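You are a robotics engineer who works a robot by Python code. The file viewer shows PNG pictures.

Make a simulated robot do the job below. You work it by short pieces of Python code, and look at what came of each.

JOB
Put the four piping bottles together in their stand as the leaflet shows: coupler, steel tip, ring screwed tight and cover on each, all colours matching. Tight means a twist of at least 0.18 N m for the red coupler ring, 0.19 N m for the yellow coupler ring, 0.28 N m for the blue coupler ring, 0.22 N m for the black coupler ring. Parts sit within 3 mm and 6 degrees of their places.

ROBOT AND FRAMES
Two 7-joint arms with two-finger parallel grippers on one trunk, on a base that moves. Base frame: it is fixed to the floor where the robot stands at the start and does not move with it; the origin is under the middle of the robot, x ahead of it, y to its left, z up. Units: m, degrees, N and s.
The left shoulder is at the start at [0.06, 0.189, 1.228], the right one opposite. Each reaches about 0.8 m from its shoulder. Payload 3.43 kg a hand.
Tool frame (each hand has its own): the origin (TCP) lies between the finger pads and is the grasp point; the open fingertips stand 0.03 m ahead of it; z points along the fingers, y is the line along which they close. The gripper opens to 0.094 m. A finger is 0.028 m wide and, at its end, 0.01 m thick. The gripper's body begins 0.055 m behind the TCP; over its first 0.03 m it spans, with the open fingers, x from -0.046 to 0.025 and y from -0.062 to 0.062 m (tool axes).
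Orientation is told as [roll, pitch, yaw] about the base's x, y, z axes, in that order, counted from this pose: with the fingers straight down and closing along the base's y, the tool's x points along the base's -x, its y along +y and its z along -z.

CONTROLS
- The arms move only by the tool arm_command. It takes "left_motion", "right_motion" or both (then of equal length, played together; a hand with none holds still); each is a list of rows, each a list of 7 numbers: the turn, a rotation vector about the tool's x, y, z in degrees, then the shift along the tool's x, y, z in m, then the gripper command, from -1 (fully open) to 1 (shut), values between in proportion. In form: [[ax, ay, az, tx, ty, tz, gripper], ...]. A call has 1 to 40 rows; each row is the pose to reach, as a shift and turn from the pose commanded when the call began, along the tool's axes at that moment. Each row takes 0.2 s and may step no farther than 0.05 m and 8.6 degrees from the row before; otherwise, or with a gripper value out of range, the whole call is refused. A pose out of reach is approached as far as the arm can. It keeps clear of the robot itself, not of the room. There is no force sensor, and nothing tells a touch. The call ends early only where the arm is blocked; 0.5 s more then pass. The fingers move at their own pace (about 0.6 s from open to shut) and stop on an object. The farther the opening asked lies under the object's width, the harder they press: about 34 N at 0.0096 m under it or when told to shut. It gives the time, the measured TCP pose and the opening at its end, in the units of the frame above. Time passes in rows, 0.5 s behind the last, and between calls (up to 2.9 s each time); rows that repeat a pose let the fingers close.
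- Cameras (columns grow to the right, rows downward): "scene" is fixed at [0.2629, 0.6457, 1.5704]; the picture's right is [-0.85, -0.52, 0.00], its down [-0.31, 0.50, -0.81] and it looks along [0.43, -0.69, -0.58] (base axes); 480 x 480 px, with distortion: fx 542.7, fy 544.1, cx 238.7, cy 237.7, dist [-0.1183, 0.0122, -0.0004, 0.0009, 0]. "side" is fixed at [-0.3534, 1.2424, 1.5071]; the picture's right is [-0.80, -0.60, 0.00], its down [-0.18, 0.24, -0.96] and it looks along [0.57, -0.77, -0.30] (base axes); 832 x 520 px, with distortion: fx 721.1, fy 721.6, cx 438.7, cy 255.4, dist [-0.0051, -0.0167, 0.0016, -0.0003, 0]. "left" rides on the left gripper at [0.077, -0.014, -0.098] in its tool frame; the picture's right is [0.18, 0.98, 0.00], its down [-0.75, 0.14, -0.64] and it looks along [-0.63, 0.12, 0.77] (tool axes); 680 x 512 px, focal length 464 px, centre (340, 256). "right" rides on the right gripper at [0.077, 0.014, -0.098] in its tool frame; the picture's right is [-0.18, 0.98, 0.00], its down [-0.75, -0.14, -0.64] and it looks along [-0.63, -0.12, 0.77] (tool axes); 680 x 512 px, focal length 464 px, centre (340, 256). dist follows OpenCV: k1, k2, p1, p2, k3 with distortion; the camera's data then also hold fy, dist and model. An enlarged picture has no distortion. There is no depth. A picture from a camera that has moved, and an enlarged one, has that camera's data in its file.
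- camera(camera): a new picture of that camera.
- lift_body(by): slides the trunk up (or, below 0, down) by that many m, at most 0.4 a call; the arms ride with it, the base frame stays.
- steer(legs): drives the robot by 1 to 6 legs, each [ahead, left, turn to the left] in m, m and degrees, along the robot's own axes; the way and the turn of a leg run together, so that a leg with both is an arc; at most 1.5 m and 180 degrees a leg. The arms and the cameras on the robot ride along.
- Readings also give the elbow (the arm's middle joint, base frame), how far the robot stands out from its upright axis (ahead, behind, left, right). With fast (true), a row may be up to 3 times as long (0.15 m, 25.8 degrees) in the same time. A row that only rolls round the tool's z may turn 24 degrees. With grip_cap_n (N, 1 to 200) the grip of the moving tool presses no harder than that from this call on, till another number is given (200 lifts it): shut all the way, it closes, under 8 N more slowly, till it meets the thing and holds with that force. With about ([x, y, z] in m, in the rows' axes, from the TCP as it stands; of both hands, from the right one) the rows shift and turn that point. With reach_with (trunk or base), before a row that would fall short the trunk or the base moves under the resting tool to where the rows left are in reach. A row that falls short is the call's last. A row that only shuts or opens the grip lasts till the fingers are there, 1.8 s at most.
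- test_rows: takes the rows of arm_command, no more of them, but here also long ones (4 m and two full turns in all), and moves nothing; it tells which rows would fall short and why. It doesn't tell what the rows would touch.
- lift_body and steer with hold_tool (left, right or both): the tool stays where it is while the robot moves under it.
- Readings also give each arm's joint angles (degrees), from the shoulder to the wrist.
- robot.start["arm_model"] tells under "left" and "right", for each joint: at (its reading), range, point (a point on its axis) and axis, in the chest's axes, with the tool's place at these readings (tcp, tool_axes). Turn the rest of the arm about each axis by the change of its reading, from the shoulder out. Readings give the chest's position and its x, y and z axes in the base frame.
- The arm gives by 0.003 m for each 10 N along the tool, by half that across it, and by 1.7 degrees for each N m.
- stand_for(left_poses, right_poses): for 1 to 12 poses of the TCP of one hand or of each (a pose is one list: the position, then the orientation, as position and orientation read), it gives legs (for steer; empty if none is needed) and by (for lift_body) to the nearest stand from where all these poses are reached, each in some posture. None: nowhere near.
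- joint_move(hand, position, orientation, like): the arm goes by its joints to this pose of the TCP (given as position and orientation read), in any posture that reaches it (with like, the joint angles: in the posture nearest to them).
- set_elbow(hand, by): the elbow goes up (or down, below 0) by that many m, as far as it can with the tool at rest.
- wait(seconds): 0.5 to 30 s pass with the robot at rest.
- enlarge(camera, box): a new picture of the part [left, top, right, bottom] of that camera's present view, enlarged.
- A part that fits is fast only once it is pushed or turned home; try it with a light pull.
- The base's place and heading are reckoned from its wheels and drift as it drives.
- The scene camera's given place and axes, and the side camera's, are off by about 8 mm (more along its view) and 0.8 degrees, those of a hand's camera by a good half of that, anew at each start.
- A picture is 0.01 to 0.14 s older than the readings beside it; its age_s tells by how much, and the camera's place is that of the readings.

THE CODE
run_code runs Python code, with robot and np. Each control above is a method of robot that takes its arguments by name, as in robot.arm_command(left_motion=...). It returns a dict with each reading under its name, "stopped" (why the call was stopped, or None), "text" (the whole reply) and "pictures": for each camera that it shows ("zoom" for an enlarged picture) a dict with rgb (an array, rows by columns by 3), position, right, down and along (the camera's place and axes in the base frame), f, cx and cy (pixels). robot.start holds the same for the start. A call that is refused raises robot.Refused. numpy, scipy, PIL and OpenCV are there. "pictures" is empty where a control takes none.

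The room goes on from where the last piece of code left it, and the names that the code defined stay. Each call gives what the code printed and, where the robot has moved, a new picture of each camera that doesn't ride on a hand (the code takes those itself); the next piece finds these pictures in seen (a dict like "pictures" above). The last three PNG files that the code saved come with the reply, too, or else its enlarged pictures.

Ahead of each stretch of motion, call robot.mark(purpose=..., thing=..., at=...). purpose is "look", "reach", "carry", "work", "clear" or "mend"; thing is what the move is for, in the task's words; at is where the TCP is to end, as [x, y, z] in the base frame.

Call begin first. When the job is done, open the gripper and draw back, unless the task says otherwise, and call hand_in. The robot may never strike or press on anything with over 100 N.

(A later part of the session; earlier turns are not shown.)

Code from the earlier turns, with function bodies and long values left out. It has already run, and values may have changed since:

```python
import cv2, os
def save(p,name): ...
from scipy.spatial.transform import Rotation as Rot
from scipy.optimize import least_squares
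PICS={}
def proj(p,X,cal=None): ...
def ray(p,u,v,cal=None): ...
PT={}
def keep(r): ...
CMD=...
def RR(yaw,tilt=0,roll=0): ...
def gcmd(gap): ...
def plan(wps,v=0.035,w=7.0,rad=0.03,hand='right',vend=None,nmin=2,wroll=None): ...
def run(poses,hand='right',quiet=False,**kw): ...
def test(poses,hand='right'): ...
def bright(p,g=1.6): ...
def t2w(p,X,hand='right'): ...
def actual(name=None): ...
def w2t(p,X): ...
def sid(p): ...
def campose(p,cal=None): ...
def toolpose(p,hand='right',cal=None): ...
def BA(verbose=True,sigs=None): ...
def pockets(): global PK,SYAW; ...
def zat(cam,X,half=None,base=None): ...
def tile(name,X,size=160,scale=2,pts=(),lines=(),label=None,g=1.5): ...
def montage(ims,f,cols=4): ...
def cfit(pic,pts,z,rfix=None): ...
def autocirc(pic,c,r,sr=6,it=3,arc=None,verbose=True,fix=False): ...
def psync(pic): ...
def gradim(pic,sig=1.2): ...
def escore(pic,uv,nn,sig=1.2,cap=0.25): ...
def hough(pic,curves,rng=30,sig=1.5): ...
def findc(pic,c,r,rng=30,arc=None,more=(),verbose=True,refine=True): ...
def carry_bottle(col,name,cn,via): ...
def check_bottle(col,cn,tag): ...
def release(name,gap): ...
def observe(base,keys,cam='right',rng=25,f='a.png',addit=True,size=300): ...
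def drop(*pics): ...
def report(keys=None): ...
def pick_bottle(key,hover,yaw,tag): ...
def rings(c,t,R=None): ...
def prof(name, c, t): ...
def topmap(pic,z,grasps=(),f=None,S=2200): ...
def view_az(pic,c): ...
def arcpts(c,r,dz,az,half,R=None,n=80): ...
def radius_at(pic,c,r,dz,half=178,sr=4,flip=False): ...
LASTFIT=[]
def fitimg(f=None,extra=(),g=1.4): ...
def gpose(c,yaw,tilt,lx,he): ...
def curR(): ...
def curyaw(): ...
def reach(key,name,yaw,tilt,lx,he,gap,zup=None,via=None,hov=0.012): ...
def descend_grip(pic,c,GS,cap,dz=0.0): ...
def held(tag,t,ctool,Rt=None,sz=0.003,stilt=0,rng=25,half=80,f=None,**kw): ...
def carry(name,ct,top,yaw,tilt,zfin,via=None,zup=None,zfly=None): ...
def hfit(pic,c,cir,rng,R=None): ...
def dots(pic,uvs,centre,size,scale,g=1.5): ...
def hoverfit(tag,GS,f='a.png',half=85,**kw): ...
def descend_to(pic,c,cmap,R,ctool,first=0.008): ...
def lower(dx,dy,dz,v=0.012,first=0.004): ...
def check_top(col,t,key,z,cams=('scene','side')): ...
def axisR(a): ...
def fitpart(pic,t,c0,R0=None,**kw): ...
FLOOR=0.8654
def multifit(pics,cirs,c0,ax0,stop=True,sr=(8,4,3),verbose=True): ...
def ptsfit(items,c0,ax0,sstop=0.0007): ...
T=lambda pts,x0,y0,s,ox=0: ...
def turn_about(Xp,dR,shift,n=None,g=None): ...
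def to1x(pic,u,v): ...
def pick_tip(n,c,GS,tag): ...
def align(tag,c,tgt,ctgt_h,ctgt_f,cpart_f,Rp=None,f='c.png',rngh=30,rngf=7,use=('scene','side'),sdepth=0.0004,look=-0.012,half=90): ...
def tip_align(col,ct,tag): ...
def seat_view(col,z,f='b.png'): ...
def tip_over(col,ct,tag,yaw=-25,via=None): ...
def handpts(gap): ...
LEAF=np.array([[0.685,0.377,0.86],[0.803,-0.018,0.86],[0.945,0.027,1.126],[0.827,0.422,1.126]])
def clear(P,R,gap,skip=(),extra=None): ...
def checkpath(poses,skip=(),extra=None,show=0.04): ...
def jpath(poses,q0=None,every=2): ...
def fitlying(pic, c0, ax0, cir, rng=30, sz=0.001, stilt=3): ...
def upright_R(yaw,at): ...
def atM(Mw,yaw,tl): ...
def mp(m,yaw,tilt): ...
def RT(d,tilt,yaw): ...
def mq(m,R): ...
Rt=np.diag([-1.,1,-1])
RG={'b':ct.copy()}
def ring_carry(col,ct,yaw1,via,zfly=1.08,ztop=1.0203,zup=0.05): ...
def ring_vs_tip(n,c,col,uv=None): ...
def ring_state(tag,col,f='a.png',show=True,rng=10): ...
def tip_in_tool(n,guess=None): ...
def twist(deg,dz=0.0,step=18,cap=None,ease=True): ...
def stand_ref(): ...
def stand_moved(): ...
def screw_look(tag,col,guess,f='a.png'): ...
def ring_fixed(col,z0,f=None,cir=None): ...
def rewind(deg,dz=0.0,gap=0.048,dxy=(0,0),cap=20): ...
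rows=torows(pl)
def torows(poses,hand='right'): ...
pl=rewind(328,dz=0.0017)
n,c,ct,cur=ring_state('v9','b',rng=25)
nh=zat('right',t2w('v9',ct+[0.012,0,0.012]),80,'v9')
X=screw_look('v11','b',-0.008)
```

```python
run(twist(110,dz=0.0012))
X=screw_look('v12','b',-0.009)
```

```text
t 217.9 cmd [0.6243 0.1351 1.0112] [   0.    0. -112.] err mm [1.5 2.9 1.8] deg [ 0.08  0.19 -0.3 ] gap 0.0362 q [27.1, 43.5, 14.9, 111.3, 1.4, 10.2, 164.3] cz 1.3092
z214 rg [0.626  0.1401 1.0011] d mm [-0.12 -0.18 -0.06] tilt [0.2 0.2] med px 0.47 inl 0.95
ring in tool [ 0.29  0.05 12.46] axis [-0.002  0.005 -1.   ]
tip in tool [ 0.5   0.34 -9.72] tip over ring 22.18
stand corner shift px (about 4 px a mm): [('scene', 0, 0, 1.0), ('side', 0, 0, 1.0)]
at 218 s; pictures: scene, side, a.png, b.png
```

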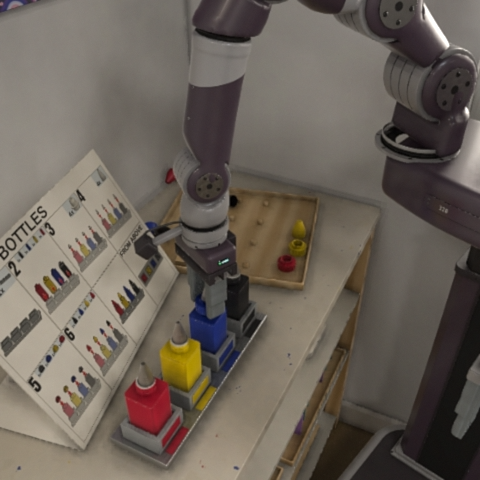

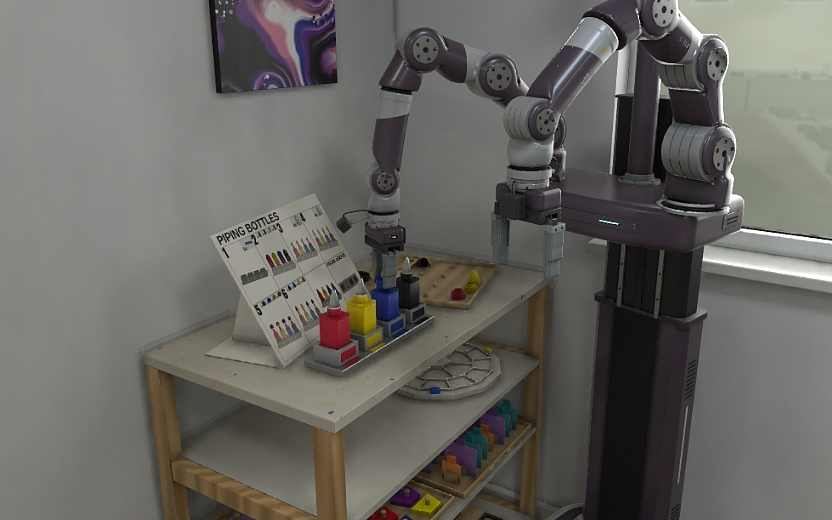

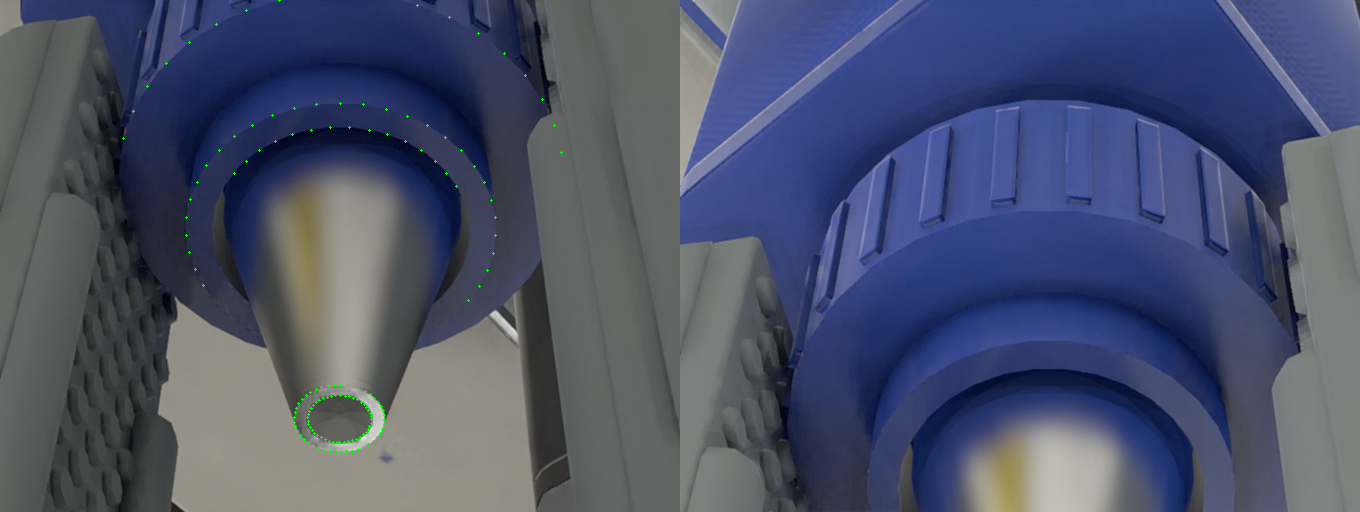

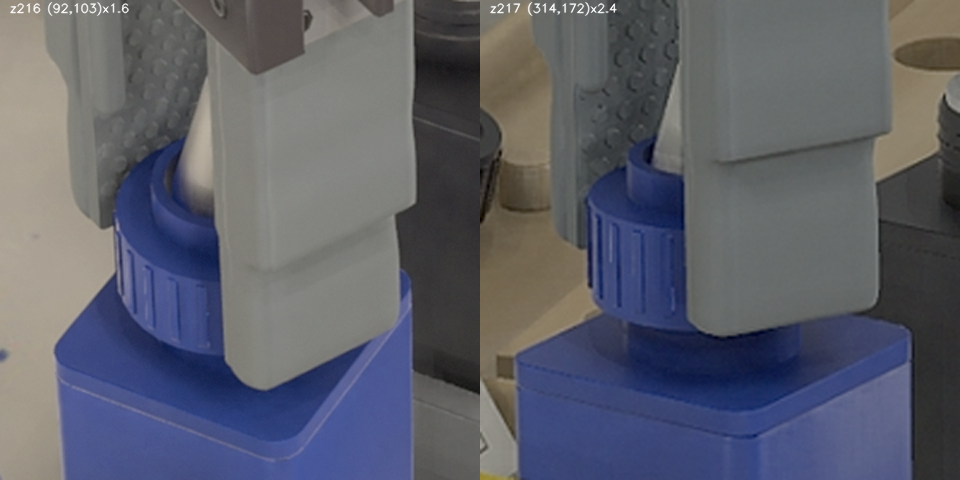

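```python
def regrip_twist(col,tag,deg,back=327,dzb=0.0005,dxy=(0,0),cap=20,extra=0.001):
    pl=rewind(back,dz=dzb,dxy=dxy); pl.append((pl[-1][0],pl[-1][1],1.0)); run(pl,grip_cap_n=cap)
    n,c,ct,cur=ring_state(tag,col,rng=25); RG[col]=ct.copy(); RG['cur']=ct*[0.5,0.5,1]
    nh=zat('right',t2w(tag,ct+[0.012,0,0.012]),80,tag); save(bright(PICS[nh],1.4),'c.png'); print('rib phase',ribphase(nh,ct))
    run(twist(deg,dz=0.003*deg/360+extra))
def ribphase(nh,ct):
    """phase (degrees, modulo 15) of the ring's ribs in the tool frame"""
    g=cv2.GaussianBlur(cv2.cvtColor(bright(PICS[nh],1.4),cv2.COLOR_RGB2GRAY).astype(np.float32),(0,0),0.8); a=np.arange(-37.5,52.5,0.1); prof=0
    for dz in np.linspace(0.009,0.019,11):
        X=t2w(nh,ct+np.c_[0.0189*np.cos(np.radians(a)),0.0189*np.sin(np.radians(a)),np.full(len(a),dz)]); uv=proj(nh,X).astype(np.float32)
        prof=prof+cv2.remap(g,uv[None,:,0],uv[None,:,1],cv2.INTER_LINEAR)[0]
    e=np.abs(np.gradient(prof)); e=np.minimum(e,np.percentile(e,95)); z=(e*np.exp(2j*np.pi*a/15)).sum(); return round(float(np.degrees(np.angle(z))/24),1),round(float(abs(z)/e.sum()),2)
for nn,cc in (('z191',[.15,.01,13.16]),('z197',[.18,.02,13.14]),('z201',[.22,.01,13.11]),('z205',[.16,.09,12.6]),('z207',[.64,.14,12.4]),('z211',[.4,.09,12.47]),('z215',[.29,.05,12.46])): print(nn,ribphase(nn,np.array(cc)/1000))
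def screw_look(tag,col,guess,f='a.png'):
    n,c,ct,cur=ring_state(tag,col); keepc=RG['cur'].copy(); RG['cur']=ct.copy(); X=tip_in_tool(n,guess); RG['cur']=keepc; print('tip in tool',(X*1000).round(2),'tip over ring',((ct[2]-X[2])*1000).round(2))
    im=fitimg(extra=cur); nh=zat('right',t2w(tag,ct+[0.012,0,0.012]),80,tag); stand_moved(); print('rib phase',ribphase(nh,ct))
    n1=zat('scene',PT['t_'+col]-[0,0,.03]); n2=zat('side',PT['t_'+col]-[0,0,.03]); c0=PT['t_'+col]-[0,0,.035]
    montage([im,bright(PICS[nh],1.4)],f); montage([tile(n1,c0,300,1.6),tile(n2,c0,200,2.4)],'b.png'); return X
regrip_twist('b','v13',157,dxy=(-0.0005,0))
X=screw_look('v14','b',RG['b'][2]-0.0225)
```

```text
z191 (5.1, 0.33)
z197 (4.8, 0.3)
z201 (4.8, 0.3)
z205 (1.8, 0.36)
z207 (1.2, 0.37)
z211 (2.0, 0.35)
z215 (1.8, 0.36)
t 223.0 cmd [0.6236 0.1353 1.0117] [   0.    0. -145.] err mm [ 0.4  2.7 -0.8] deg [-0.01  0.36  0.3 ] gap 0.0363 q [26.9, 40.2, 21.5, 107.4, 1.3, 11.1, -163.0] cz 1.3096
z218 rg [0.6261 0.1385 1.0001] d mm [1.53 1.07 1.38] tilt [0.4 0.1] med px 0.31 inl 0.9
ring in tool [ 2.36  0.11 11.01] axis [-0.003  0.008 -1.   ]
rib phase (-0.9, 0.36)
t 225.5 cmd [0.6253 0.1369 1.0094] [ 0.  0. 58.] err mm [1.  3.  0.7] deg [-0.06  0.28 -0.1 ] gap 0.0363 q [27.0, 40.0, 22.6, 105.9, 1.6, 11.5, -5.8] cz 1.3096
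z220 rg [0.6238 0.1379 1.0009] d mm [-0.36 -0.52  0.46] tilt [ 0.3 -0.5] med px 0.27 inl 0.8
ring in tool [ 3.    0.14 10.55] axis [ 0.008  0.005 -1.   ]
tip in tool [  3.     0.05 -11.33] tip over ring 21.88
stand corner shift px (about 4 px a mm): [('scene', 0, 0, 1.0), ('side', 0, 0, 1.0)]
rib phase (-0.6, 0.33)
at 226 s; pictures: scene, side, c.png, a.png, b.png
```

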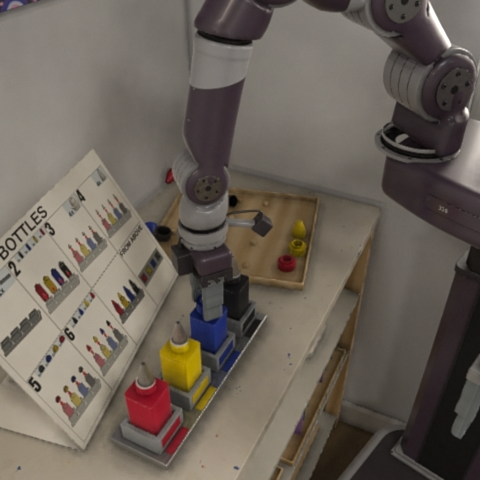

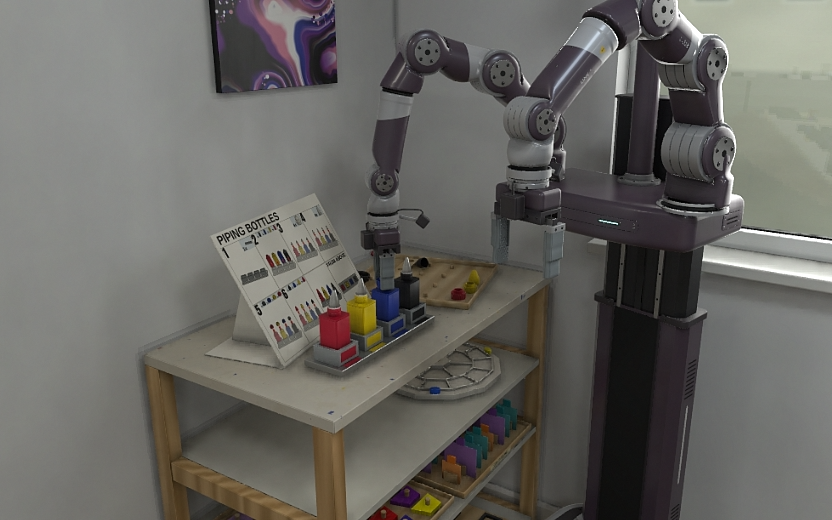

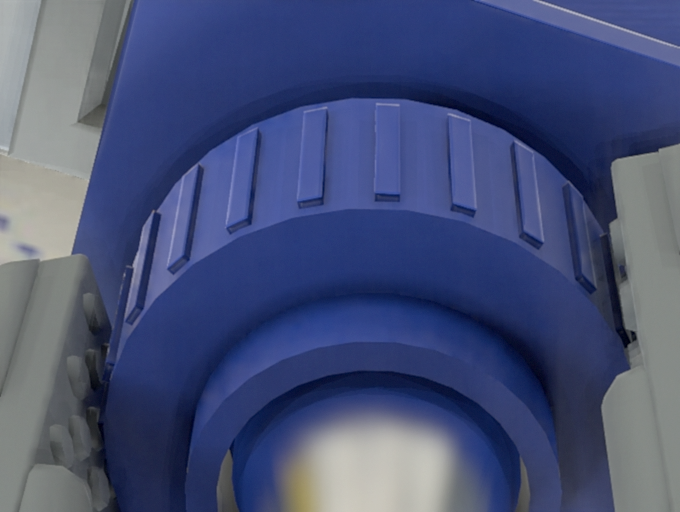

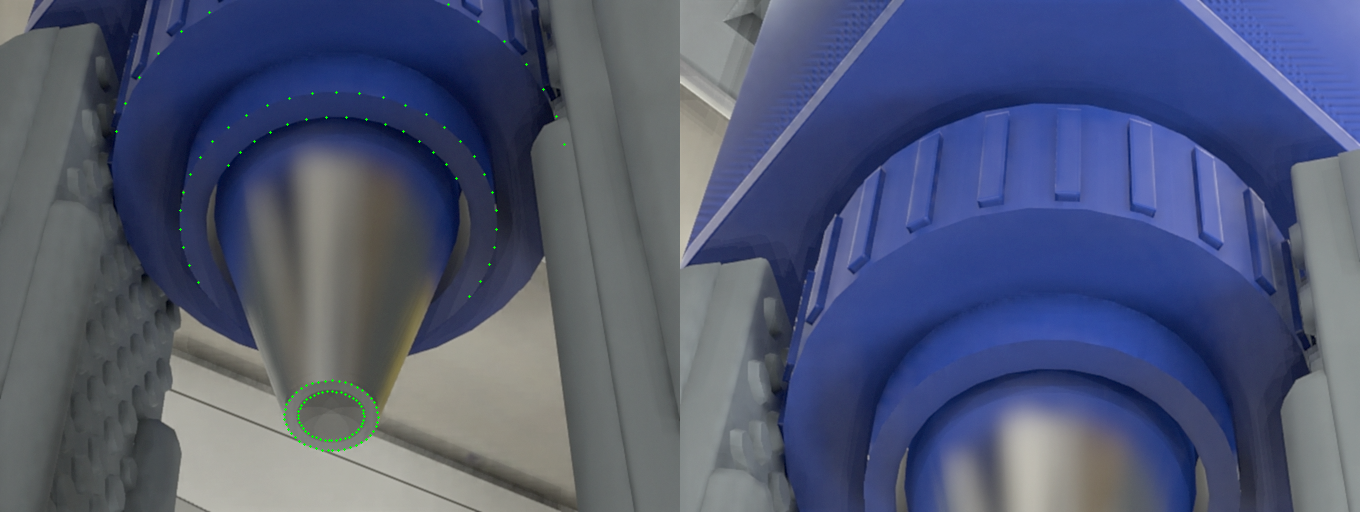

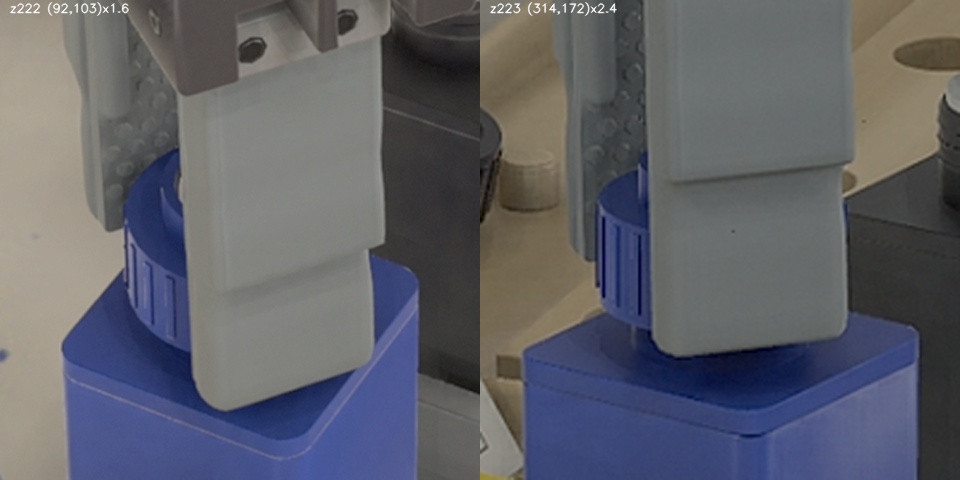

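```python
RG['b']=np.array([0.003,0.0001,0.01055]); RG['cur']=RG['b'].copy()
run(twist(169,dz=0.002))
X=screw_look('v15','b',RG['b'][2]-0.024)
```

```text
t 228.2 cmd [0.6225 0.1316 1.0074] [   0.    0. -111.] err mm [0.6 2.  1.6] deg [0.35 0.08 0.4 ] gap 0.0363 q [27.2, 38.8, 24.3, 106.5, 1.6, 10.1, 162.5] cz 1.3096
z224 rg [0.6246 0.1374 0.9997] d mm [-0.28 -0.53 -0.04] tilt [0.6 0. ] med px 0.44 inl 0.96
ring in tool [ 2.4   0.02 10.58] axis [-0.009  0.004 -1.   ]
tip in tool [  2.4    0.35 -14.09] tip over ring 24.67
stand corner shift px (about 4 px a mm): [('scene', 0, 0, 1.0), ('side', 0, 0, 1.0)]
rib phase (-0.6, 0.36)
at 228 s; pictures: scene, side, a.png, b.png
```

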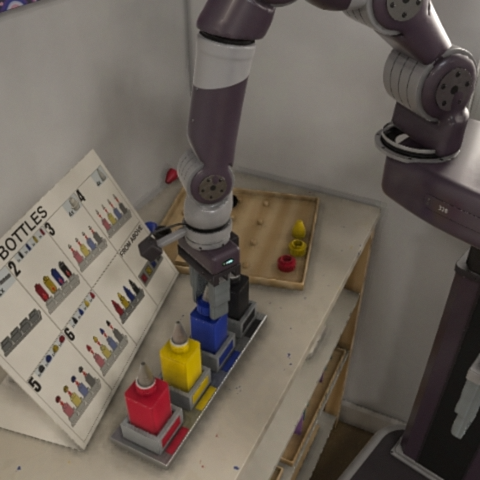

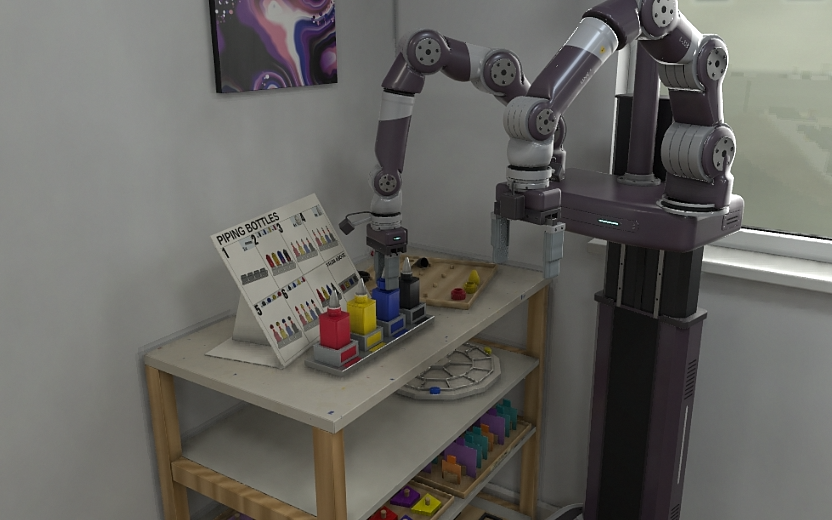

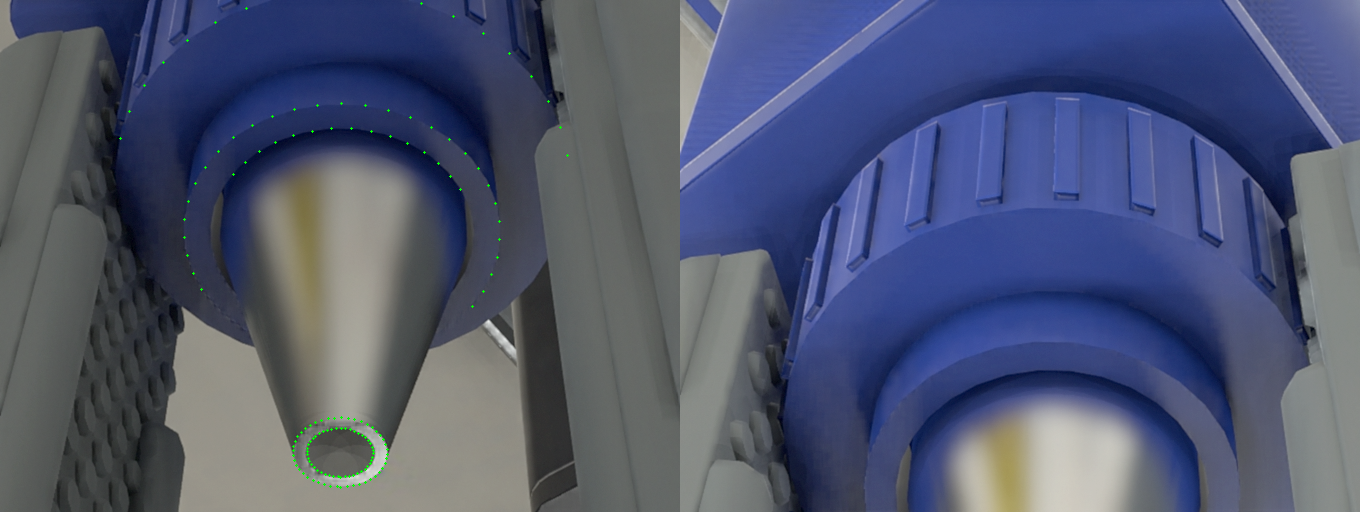

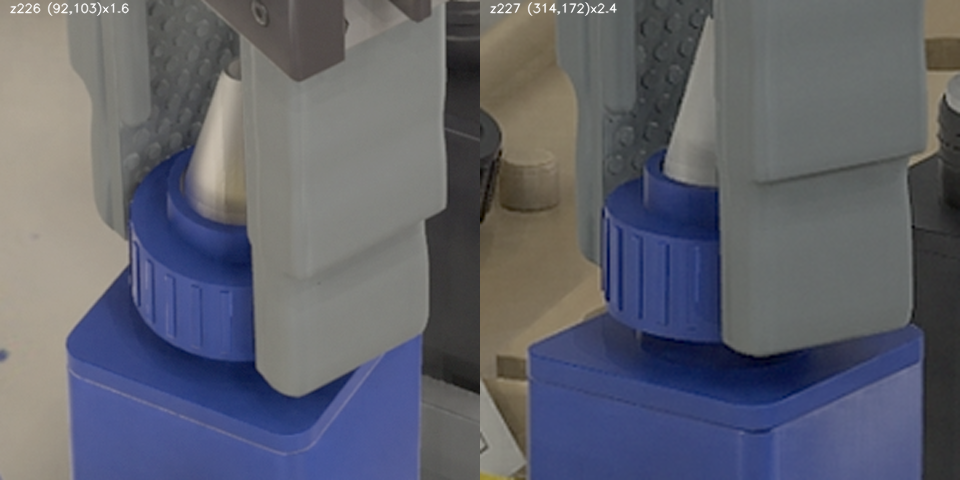

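```python
P=CMD['right'][0]; RG['cur']=np.zeros(3)
regrip_twist('b','v16',140,back=280,dzb=0.0025,dxy=(0.6245-P[0],0.1365-P[1]),extra=0.0012)
X=screw_look('v17','b',RG['b'][2]-0.025)
```

```text
t 232.8 cmd [0.6245 0.1365 1.0099] [  0.   0. 169.] err mm [-0.5  2.   0.6] deg [-0.02  0.41  0.3 ] gap 0.0361 q [27.0, 37.3, 27.4, 102.9, 1.6, 12.5, -117.3] cz 1.3096
z228 rg [0.625  0.1399 0.9988] d mm [-3.2   0.47 -1.33] tilt [0.6 0.3] med px 0.53 inl 0.9
ring in tool [-0.23  0.23 11.91] axis [ 0.006  0.009 -1.   ]
rib phase (-5.5, 0.37)
t 235.2 cmd [0.6243 0.1363 1.0075] [ 0.  0. 29.] err mm [-2.3  1.6  0.9] deg [-0.02  0.45  0.6 ] gap 0.0364 q [26.9, 37.2, 28.0, 102.6, 2.0, 12.4, 22.0] cz 1.3097
z230 rg [0.6236 0.139  0.9962] d mm [ 1.21 -0.07 -0.33] tilt [ 0.  -0.2] med px 1.35 inl 0.4
ring in tool [-1.25 -0.44 12.22] axis [ 0.004  0.001 -1.   ]
tip in tool [ -1.25   1.04 -14.88] tip over ring 27.1
stand corner shift px (about 4 px a mm): [('scene', 0, 0, 1.0), ('side', 0, 0, 1.0)]
rib phase (-1.9, 0.18)
at 235 s; pictures: scene, side, c.png, a.png, b.png
```

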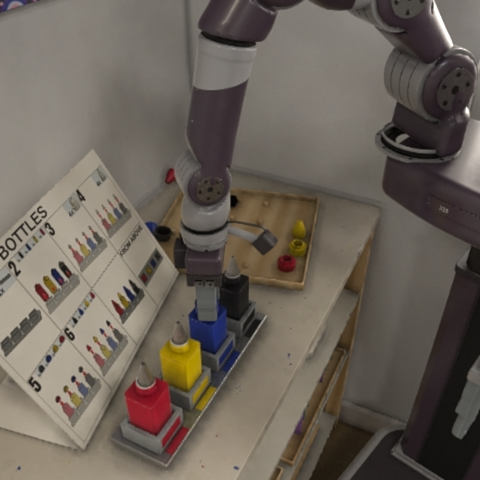

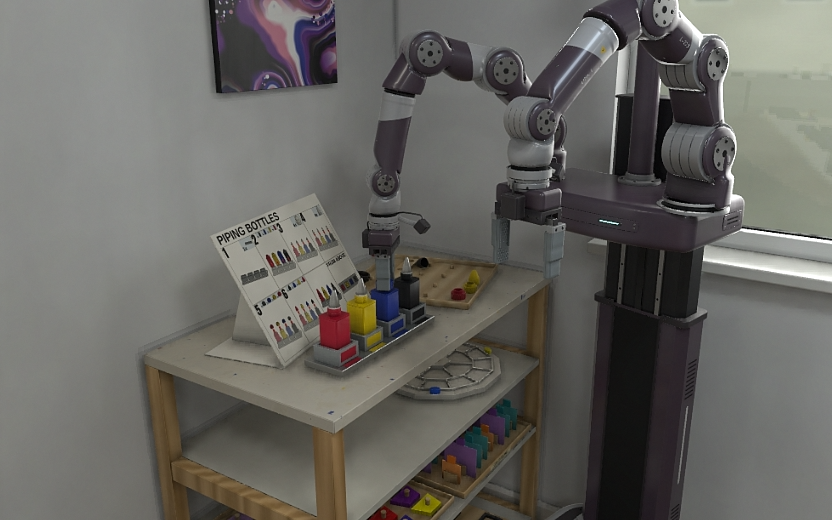

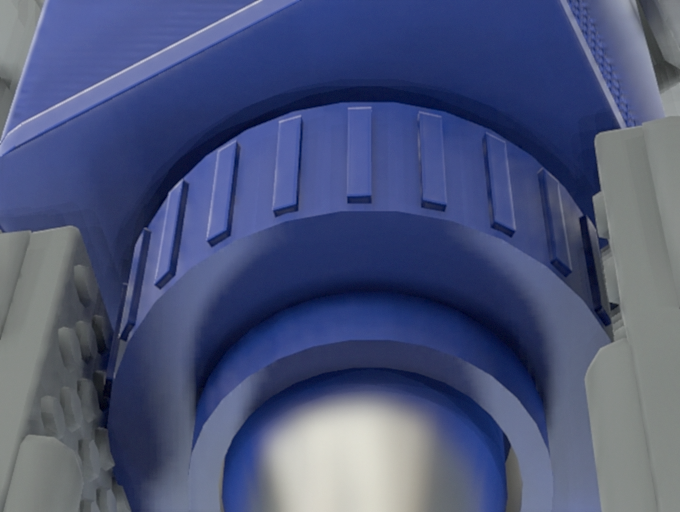

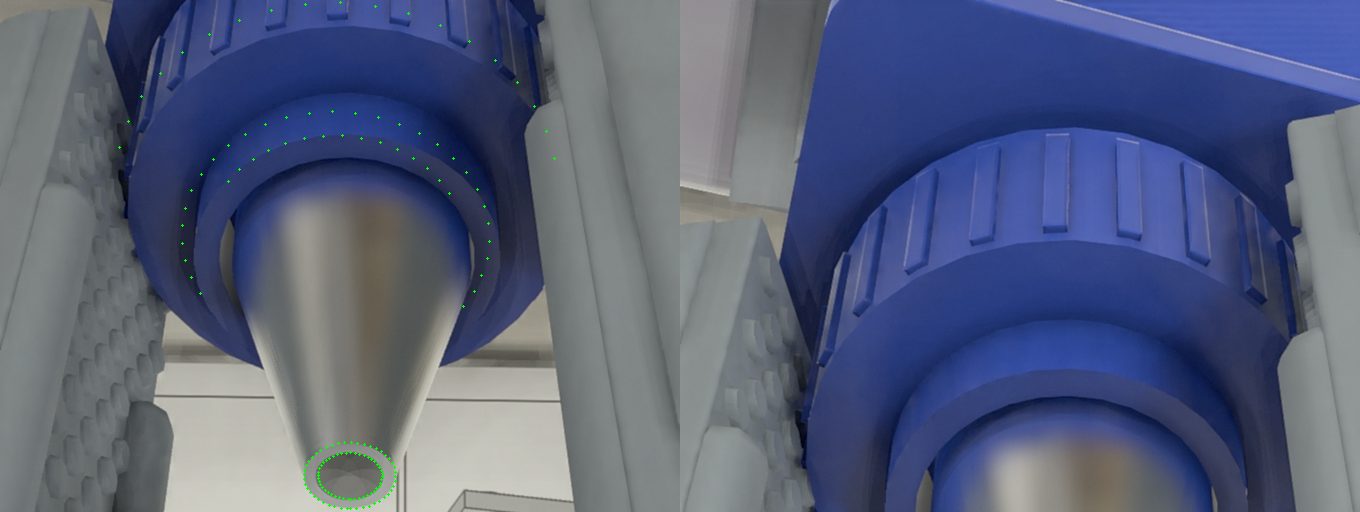

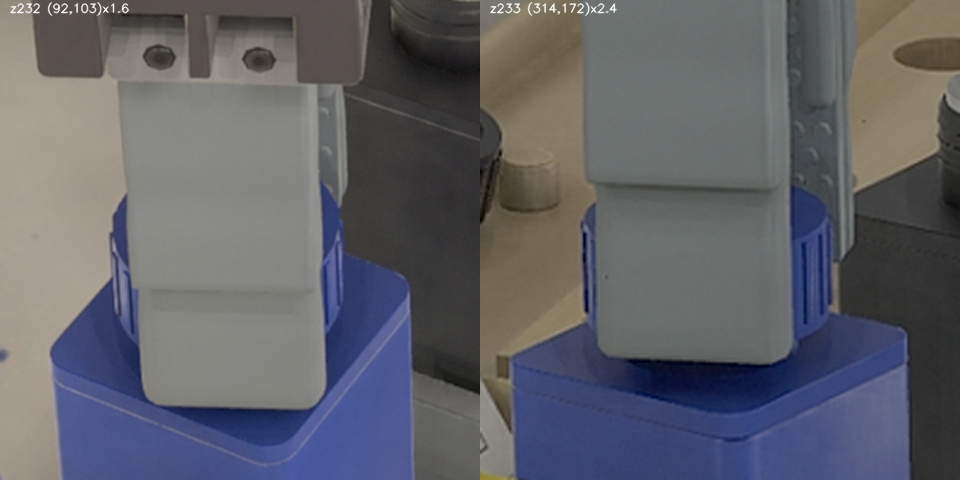

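```python
RG['b']=np.array([-0.0036,0.0001,0.0115])
n,c,ct,cur=ring_state('v18','b',rng=20); RG['b']=ct.copy(); RG['cur']=ct.copy(); X=tip_in_tool(n,ct[2]-0.025); print('tip over ring',((ct[2]-X[2])*1000).round(2))
nh=zat('right',t2w('v18',ct+[0.012,0,0.012]),80,'v18'); print(ribphase(nh,ct)); montage([fitimg(extra=cur),bright(PICS[nh],1.4)],'a.png')
K=[PT[k] for k in ('k_bl','k_br','k_fr','k_fl','k_bl')]; B=[PT[k] for k in ('b_bl','b_br','b_fr','b_fl','b_bl')]; Rr=[PT[k] for k in ('r_bl','r_br','r_fr','r_fl','r_bl')]
n1=zat('scene',PT['k_fl']); n2=zat('side',PT['k_fl']); n3=zat('scene',PT['r_fl'])
montage([tile(n1,PT['k_fl'],480,1,lines=[K,B]),tile(n2,PT['k_fl'],320,1.5,lines=[K,B]),tile(n3,PT['r_fl'],480,1,lines=[Rr])],'b.png')
montage(check_top('k','tp','t_k2',1.0213),'c.png')
```

```text
z234 rg [0.6248 0.1404 0.9968] d mm [-0.55 -0.26 -0.12] tilt [-0.1 -0. ] med px 0.27 inl 0.88
ring in tool [-2.99  0.15 11.62] axis [-0.001  0.002 -1.   ]
tip over ring 24.68
(-5.4, 0.3)
z239 tp [0.633  0.0549 1.0213] d mm [-0.54 -1.1  -0.01] tilt [-0. -0.] med px 0.51 inl 0.57
at 235 s; pictures: a.png, b.png, c.png
```

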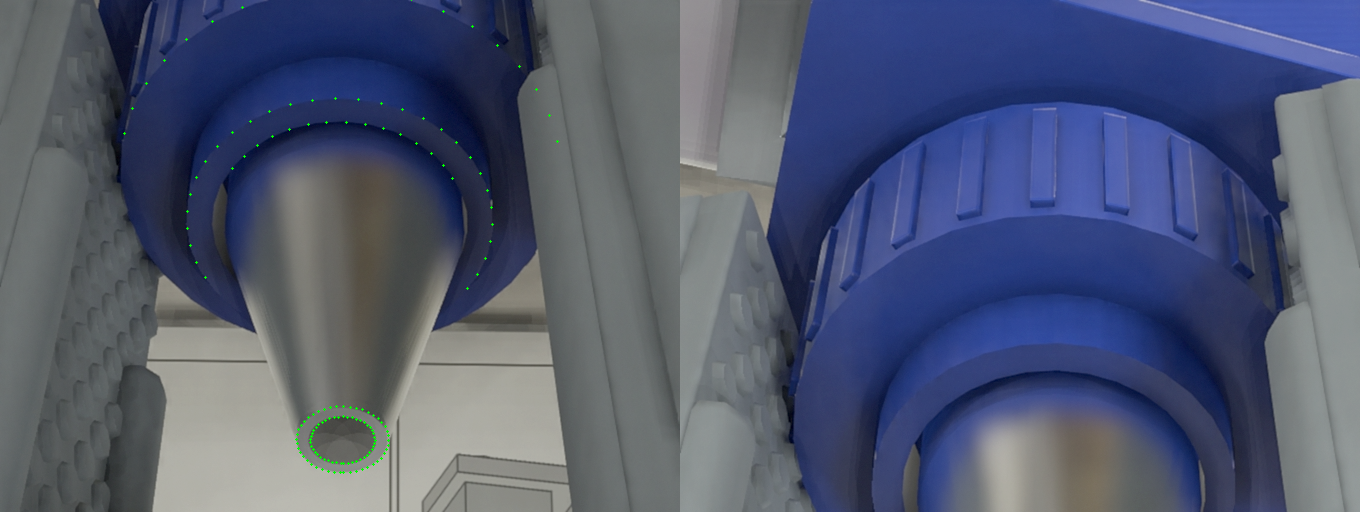

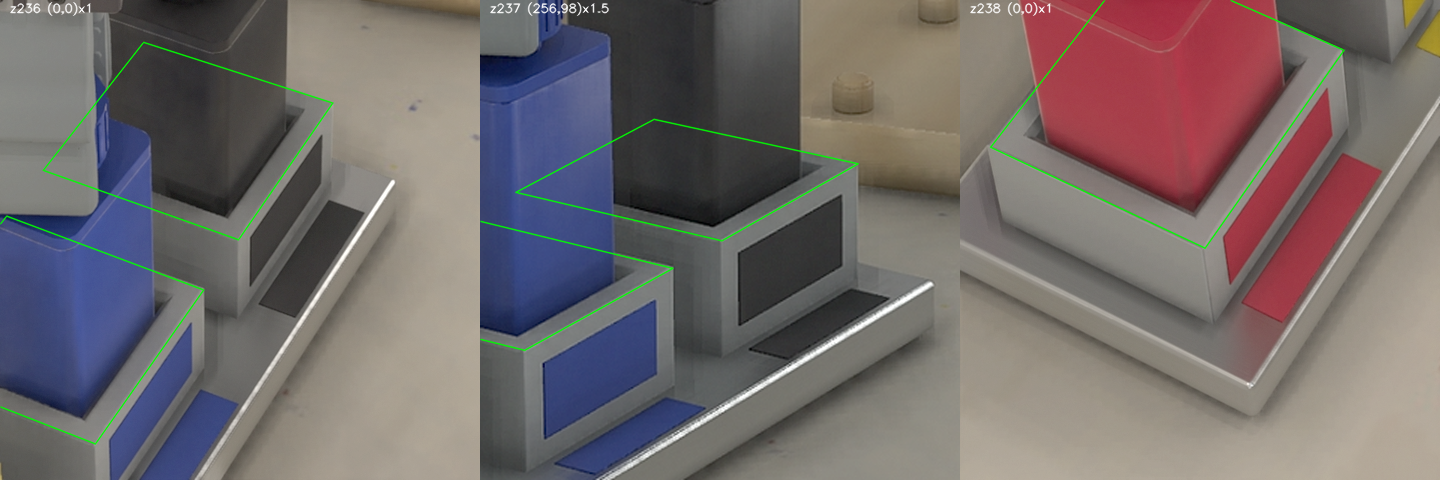

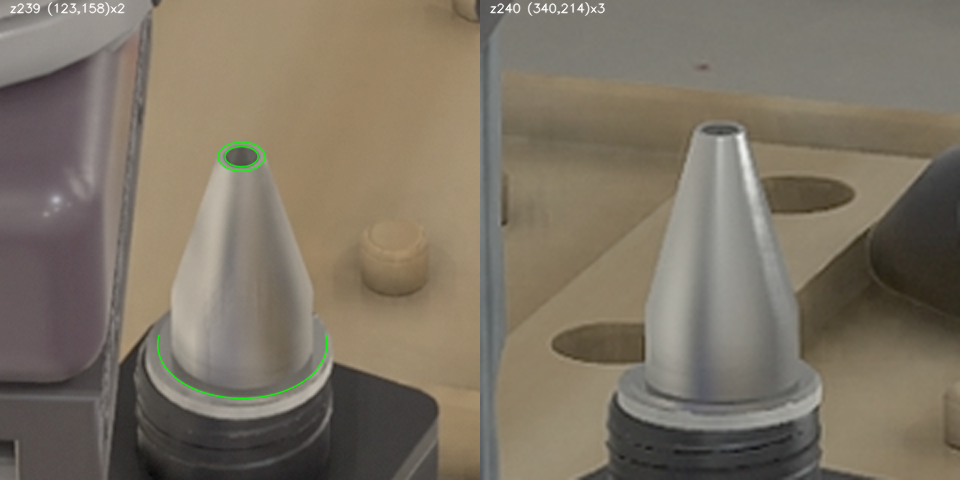

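```python
def shifted(pl,d): return [(p+np.array(d)*(i+1)/len(pl),r,g) for i,(p,r,g) in enumerate(pl)]
run(shifted(twist(37,dz=0.0003,step=12),[-0.0018,-0.0012,0]))
def ring_state(tag,col,f='a.png',show=True,rng=45):
    actual(tag); c0=t2w(tag,RG[col]); n=zat('right',c0+[0,0,0.003],95,tag)
    c=fitpart(n,'rg',c0,toolpose(tag)[1]@Rt,rng=rng,sz=0.001,stilt=1,cir=[(10.31,0,60),(12.45,0,120),(18.48,-6,75)]); ct=w2t(n,c); cur=list(LASTFIT[1]); ax=toolpose(tag)[1].T@LASTFIT[3][:,2]
    print('ring in tool',(ct*1000).round(2),'axis',ax.round(3))
    return n,c,ct,cur
X=screw_look('v19','b',RG['b'][2]-0.025)
```

```text
t 236.6 cmd [0.6221 0.1369 1.0072] [ 0.  0. -8.] err mm [-1.5  3.5  1.2] deg [0.15 0.38 1.  ] gap 0.0369 q [26.6, 37.1, 28.3, 102.8, 2.0, 11.8, 59.0] cz 1.3101
z241 rg [0.625  0.1403 0.996 ] d mm [ 0.17 -0.12  0.4 ] tilt [-0.2 -0.1] med px 0.48 inl 0.92
ring in tool [-3.18  0.05 11.22] axis [ 0.002  0.003 -1.   ]
tip in tool [ -3.18   0.47 -13.28] tip over ring 24.51
stand corner shift px (about 4 px a mm): [('scene', 0, 0, 1.0), ('side', 0, 0, 1.0)]
rib phase (-0.5, 0.35)
at 237 s; pictures: scene, side, a.png, b.png
```

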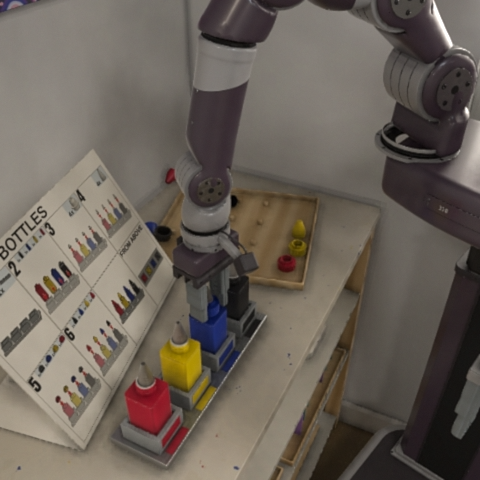

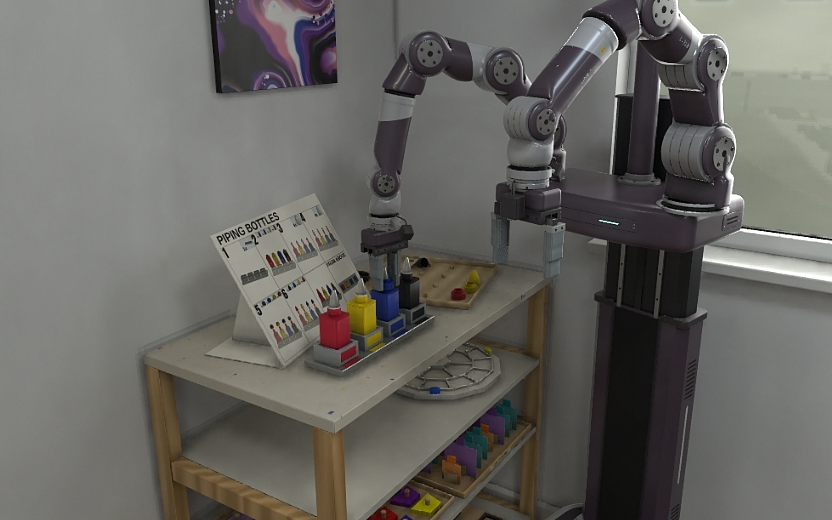

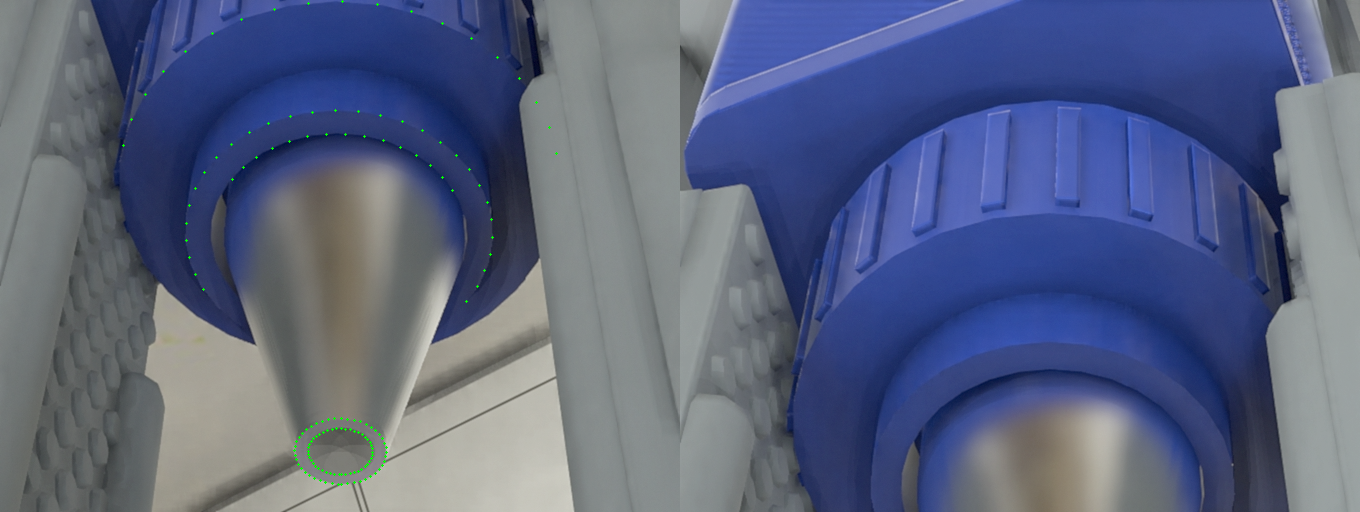

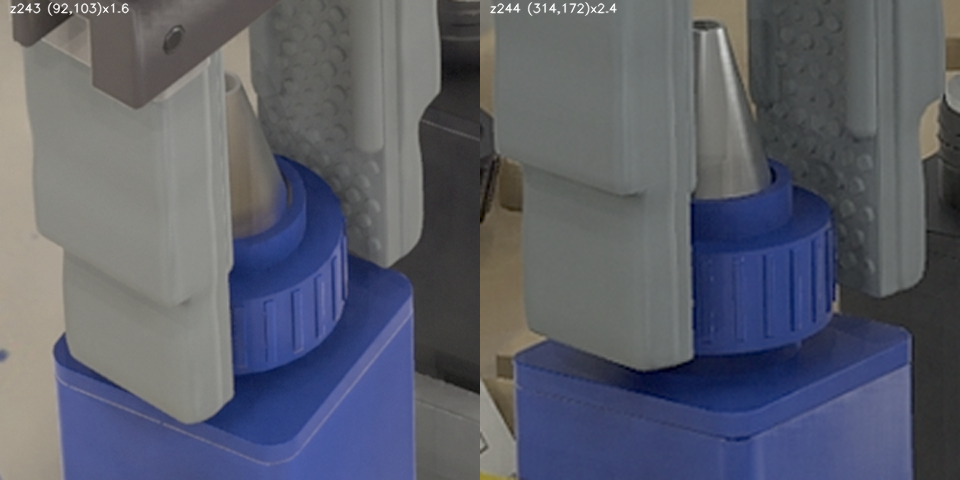

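```python
def springback(a,b):
    """turn of the hand about its axis between two hand pictures, from the far background"""
    A=cv2.cvtColor(bright(PICS[a],1.4),cv2.COLOR_RGB2GRAY); Bm=cv2.cvtColor(bright(PICS[b],1.4),cv2.COLOR_RGB2GRAY)
    m=np.zeros_like(A); m[:390,:110]=255; m[:320,520:]=255; m[:110,:230]=255; m[:100,440:]=255
    p0=cv2.goodFeaturesToTrack(A,200,0.01,6,mask=m); p1,st,er=cv2.calcOpticalFlowPyrLK(A,Bm,p0,None,winSize=(17,17),maxLevel=3)
    ok=(st[:,0]>0)&(er[:,0]<np.percentile(er,85)); p0=p0[ok,0]; p1=p1[ok,0]
    P,R=toolpose(a); u=LEAF[1]-LEAF[0]; v=LEAF[3]-LEAF[0]; nl=np.cross(u,v); X=[]
    for uv in p0:
        o,d=ray(a,*uv); s=(0.87-o[2])/d[2] if d[2]<0 else 9; s2=((LEAF[0]-o)@nl)/(d@nl)
        if s2>0 and s2<s:
            Y=o+d*s2
            if 0<(Y-LEAF[0])@u/(u@u)<1: s=s2
        Y=o+d*s
        if Y[0]<0.494-0.082*Y[1]: s=(0-o[2])/d[2]
        X.append(o+d*min(s,2))
    X=np.array(X); base_=proj(a,X)
    def f(x):
        D=Rot.from_rotvec(np.radians(x[:3])).as_matrix(); return (proj(a,(X-P-x[3:]/1000)@D+P)-base_-(p1-p0)).ravel()
    s=least_squares(lambda x:np.r_[f(x),x[:2]/0.5*0.2,x[3:]/2*0.2],np.zeros(6),loss='cauchy',f_scale=0.25)
    print('hand moved: turn deg',s.x[:3].round(2),'shift mm',s.x[3:].round(2),'n',len(p0),'med px',np.median(abs(f(s.x))).round(2),'=> N m',round(-s.x[2]/1.7,2))
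actual('w0'); release('blue coupler ring',0.047); actual('w1'); springback('w0','w1')
montage([bright(PICS['w0'],1.4),bright(PICS['w1'],1.4)],'a.png')
ring_fixed('b',0.9965,'b.png');
```

```text
t 237.1 cmd [0.6221 0.1369 1.0072] [ 0.  0. -8.] err mm [-0.7  2.  -0.6] deg [-0.28  0.14 -0.1 ] gap 0.0476 q [26.3, 37.4, 28.1, 102.6, -0.3, 12.0, 62.6] cz 1.3101
hand moved: turn deg [-0.3   0.01 -2.1 ] shift mm [ 0.62 -0.69 -1.09] n 158 med px 0.46 => N m 1.23
scene ring z 0.9956 tip z 1.0197  tip over ring 24.12
side ring z 0.9961 tip z 1.0205  tip over ring 24.40
tri ring [0.6237 0.1407 0.9972] tip [0.6252 0.1407 1.0209]
at 237 s; pictures: scene, side, a.png, b.png
```

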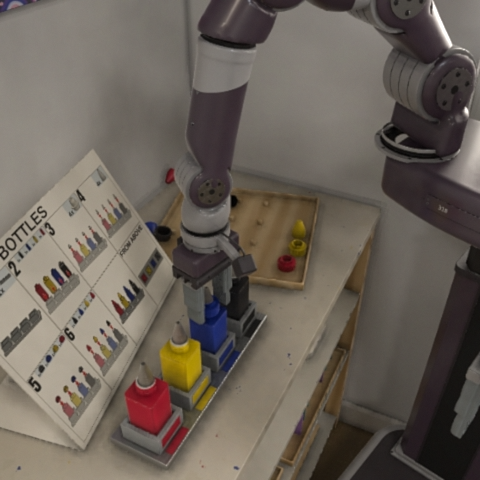

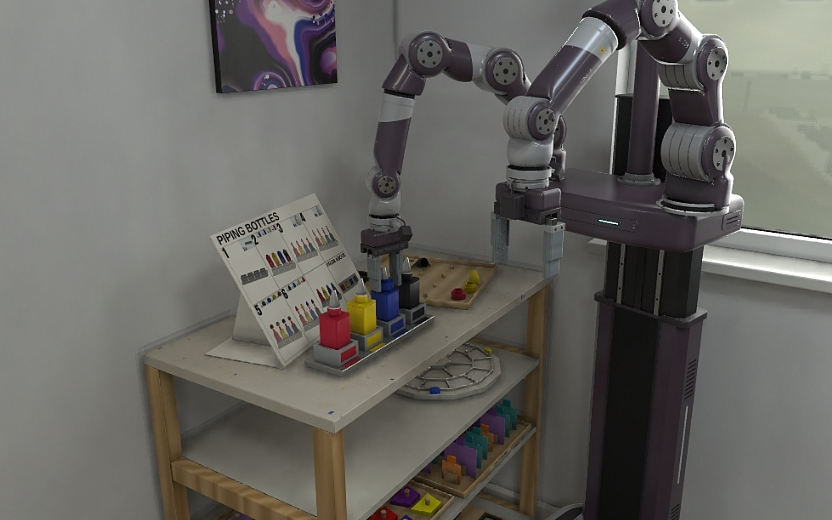

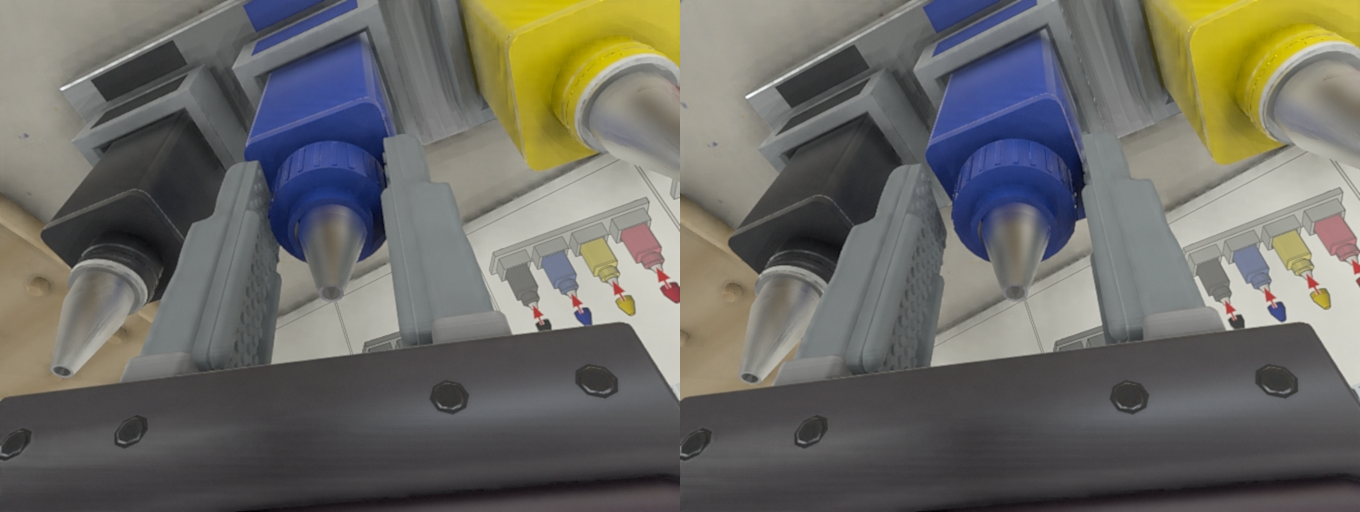

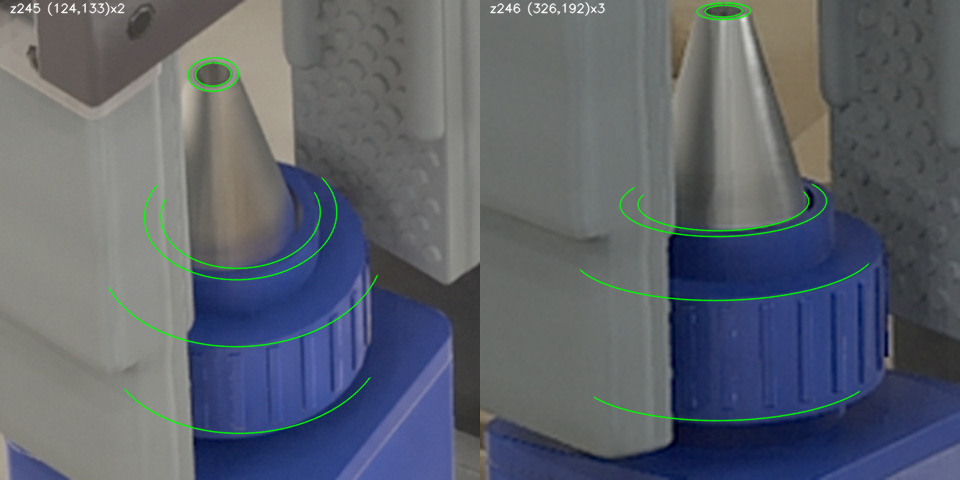

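```python
ims=[]
for k in ('rg_r','rg_y'):
    n1=zat('scene',PT[k],30); c1=fitpart(n1,'rg',PT[k],rng=10,sz=0.0001,sr0=3); ims.append(tile(n1,c1-[0,0,.008],240,2,lines=LASTFIT[1]))
    n2=zat('side',PT[k],52); c2=fitpart(n2,'rg',c1,rng=10,sz=0.0001,sr0=3); ims.append(tile(n2,c2-[0,0,.008],160,3,lines=LASTFIT[1])); PT[k]=c1
montage(ims,'a.png')
def ring_reach(key,yaw,gap,via,zup=1.07,hov=0.012):
    GS=dict(key=key,yaw=yaw,tilt=0,lx=0.0,he=FLOOR+0.0055); P,R,g=CMD['right']; y0=YAW[0]
    Pg,Rg=gpose(PT[key],yaw,0,0,GS['he']); Ph=Pg+[0,0,PT[key][2]+hov-GS['he']]
    pts=[np.r_[P[:2],zup]]+[np.array(v) for v in via]+[Ph+[0,0,0.04],Ph]
    L=np.cumsum([np.linalg.norm(b-a) for a,b in zip([P]+pts[:-1],pts)]); fr=np.clip((L-L[0]*0.5)/(L[-2]+0.02-L[0]*0.5),0,1)
    wps=[(p,RR(y0+(yaw-y0)*f),gcmd(gap) if i>0 else None) for i,(p,f) in enumerate(zip(pts,fr))]
    return plan(wps,v=0.038,w=8.2,rad=0.035),GS,Pg
YAW=[-8]
pl,GS,Pg=ring_reach('rg_r',110.5,0.045,[(0.635,0.02,1.075)],zup=1.075)
checkpath(pl,extra=None); jpath(pl); test(pl)
```

```text
z247 rg [ 0.6313 -0.1443  0.8868] d mm [-0.37  0.8   0.  ] tilt [-0.  0.] med px 0.25 inl 0.91
z248 rg [ 0.632  -0.1445  0.8868] d mm [ 0.72 -0.25 -0.  ] tilt [0. 0.] med px 0.29 inl 0.74
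z249 rg [ 0.6364 -0.2024  0.8868] d mm [-1.28  1.23  0.  ] tilt [-0. -0.] med px 0.24 inl 0.93
z250 rg [ 0.637  -0.2023  0.8868] d mm [ 0.64  0.07 -0.  ] tilt [0. 0.] med px 0.26 inl 0.76
clear mm {'table': (37, 17), 'y': (26, 0), 'b': (1, 0), 'k': (7, 7)} rows 18
0 [ 26.  36.  28. 103.  -0.  13.  61.] step 2 
2 [ 27.  28.  25. 109.  -0.  18.  50.] step 7 
4 [ 33.  23.  27. 115.  -0.  15.  28.] step 11 
6 [ 40.  19.  29. 120.  -0.  11.   6.] step 12 
8 [ 48.  19.  33. 124.  -1.   4. -17.] step 11 
10 [ 56.  23.  35. 125.   1.  -3. -42.] step 19 
12 [ 66.  27.  39. 124.   0. -10. -67.] step 13 
14 [ 76.  32.  42. 121.   0. -15. -93.] step 13 
16 [  81.   41.   44.  114.    0.  -19. -110.] step 5 
17 [  81.   43.   45.  112.    0.  -19. -111.] step 2 
every row is in reach
at 237 s; pictures: scene, side, a.png
```

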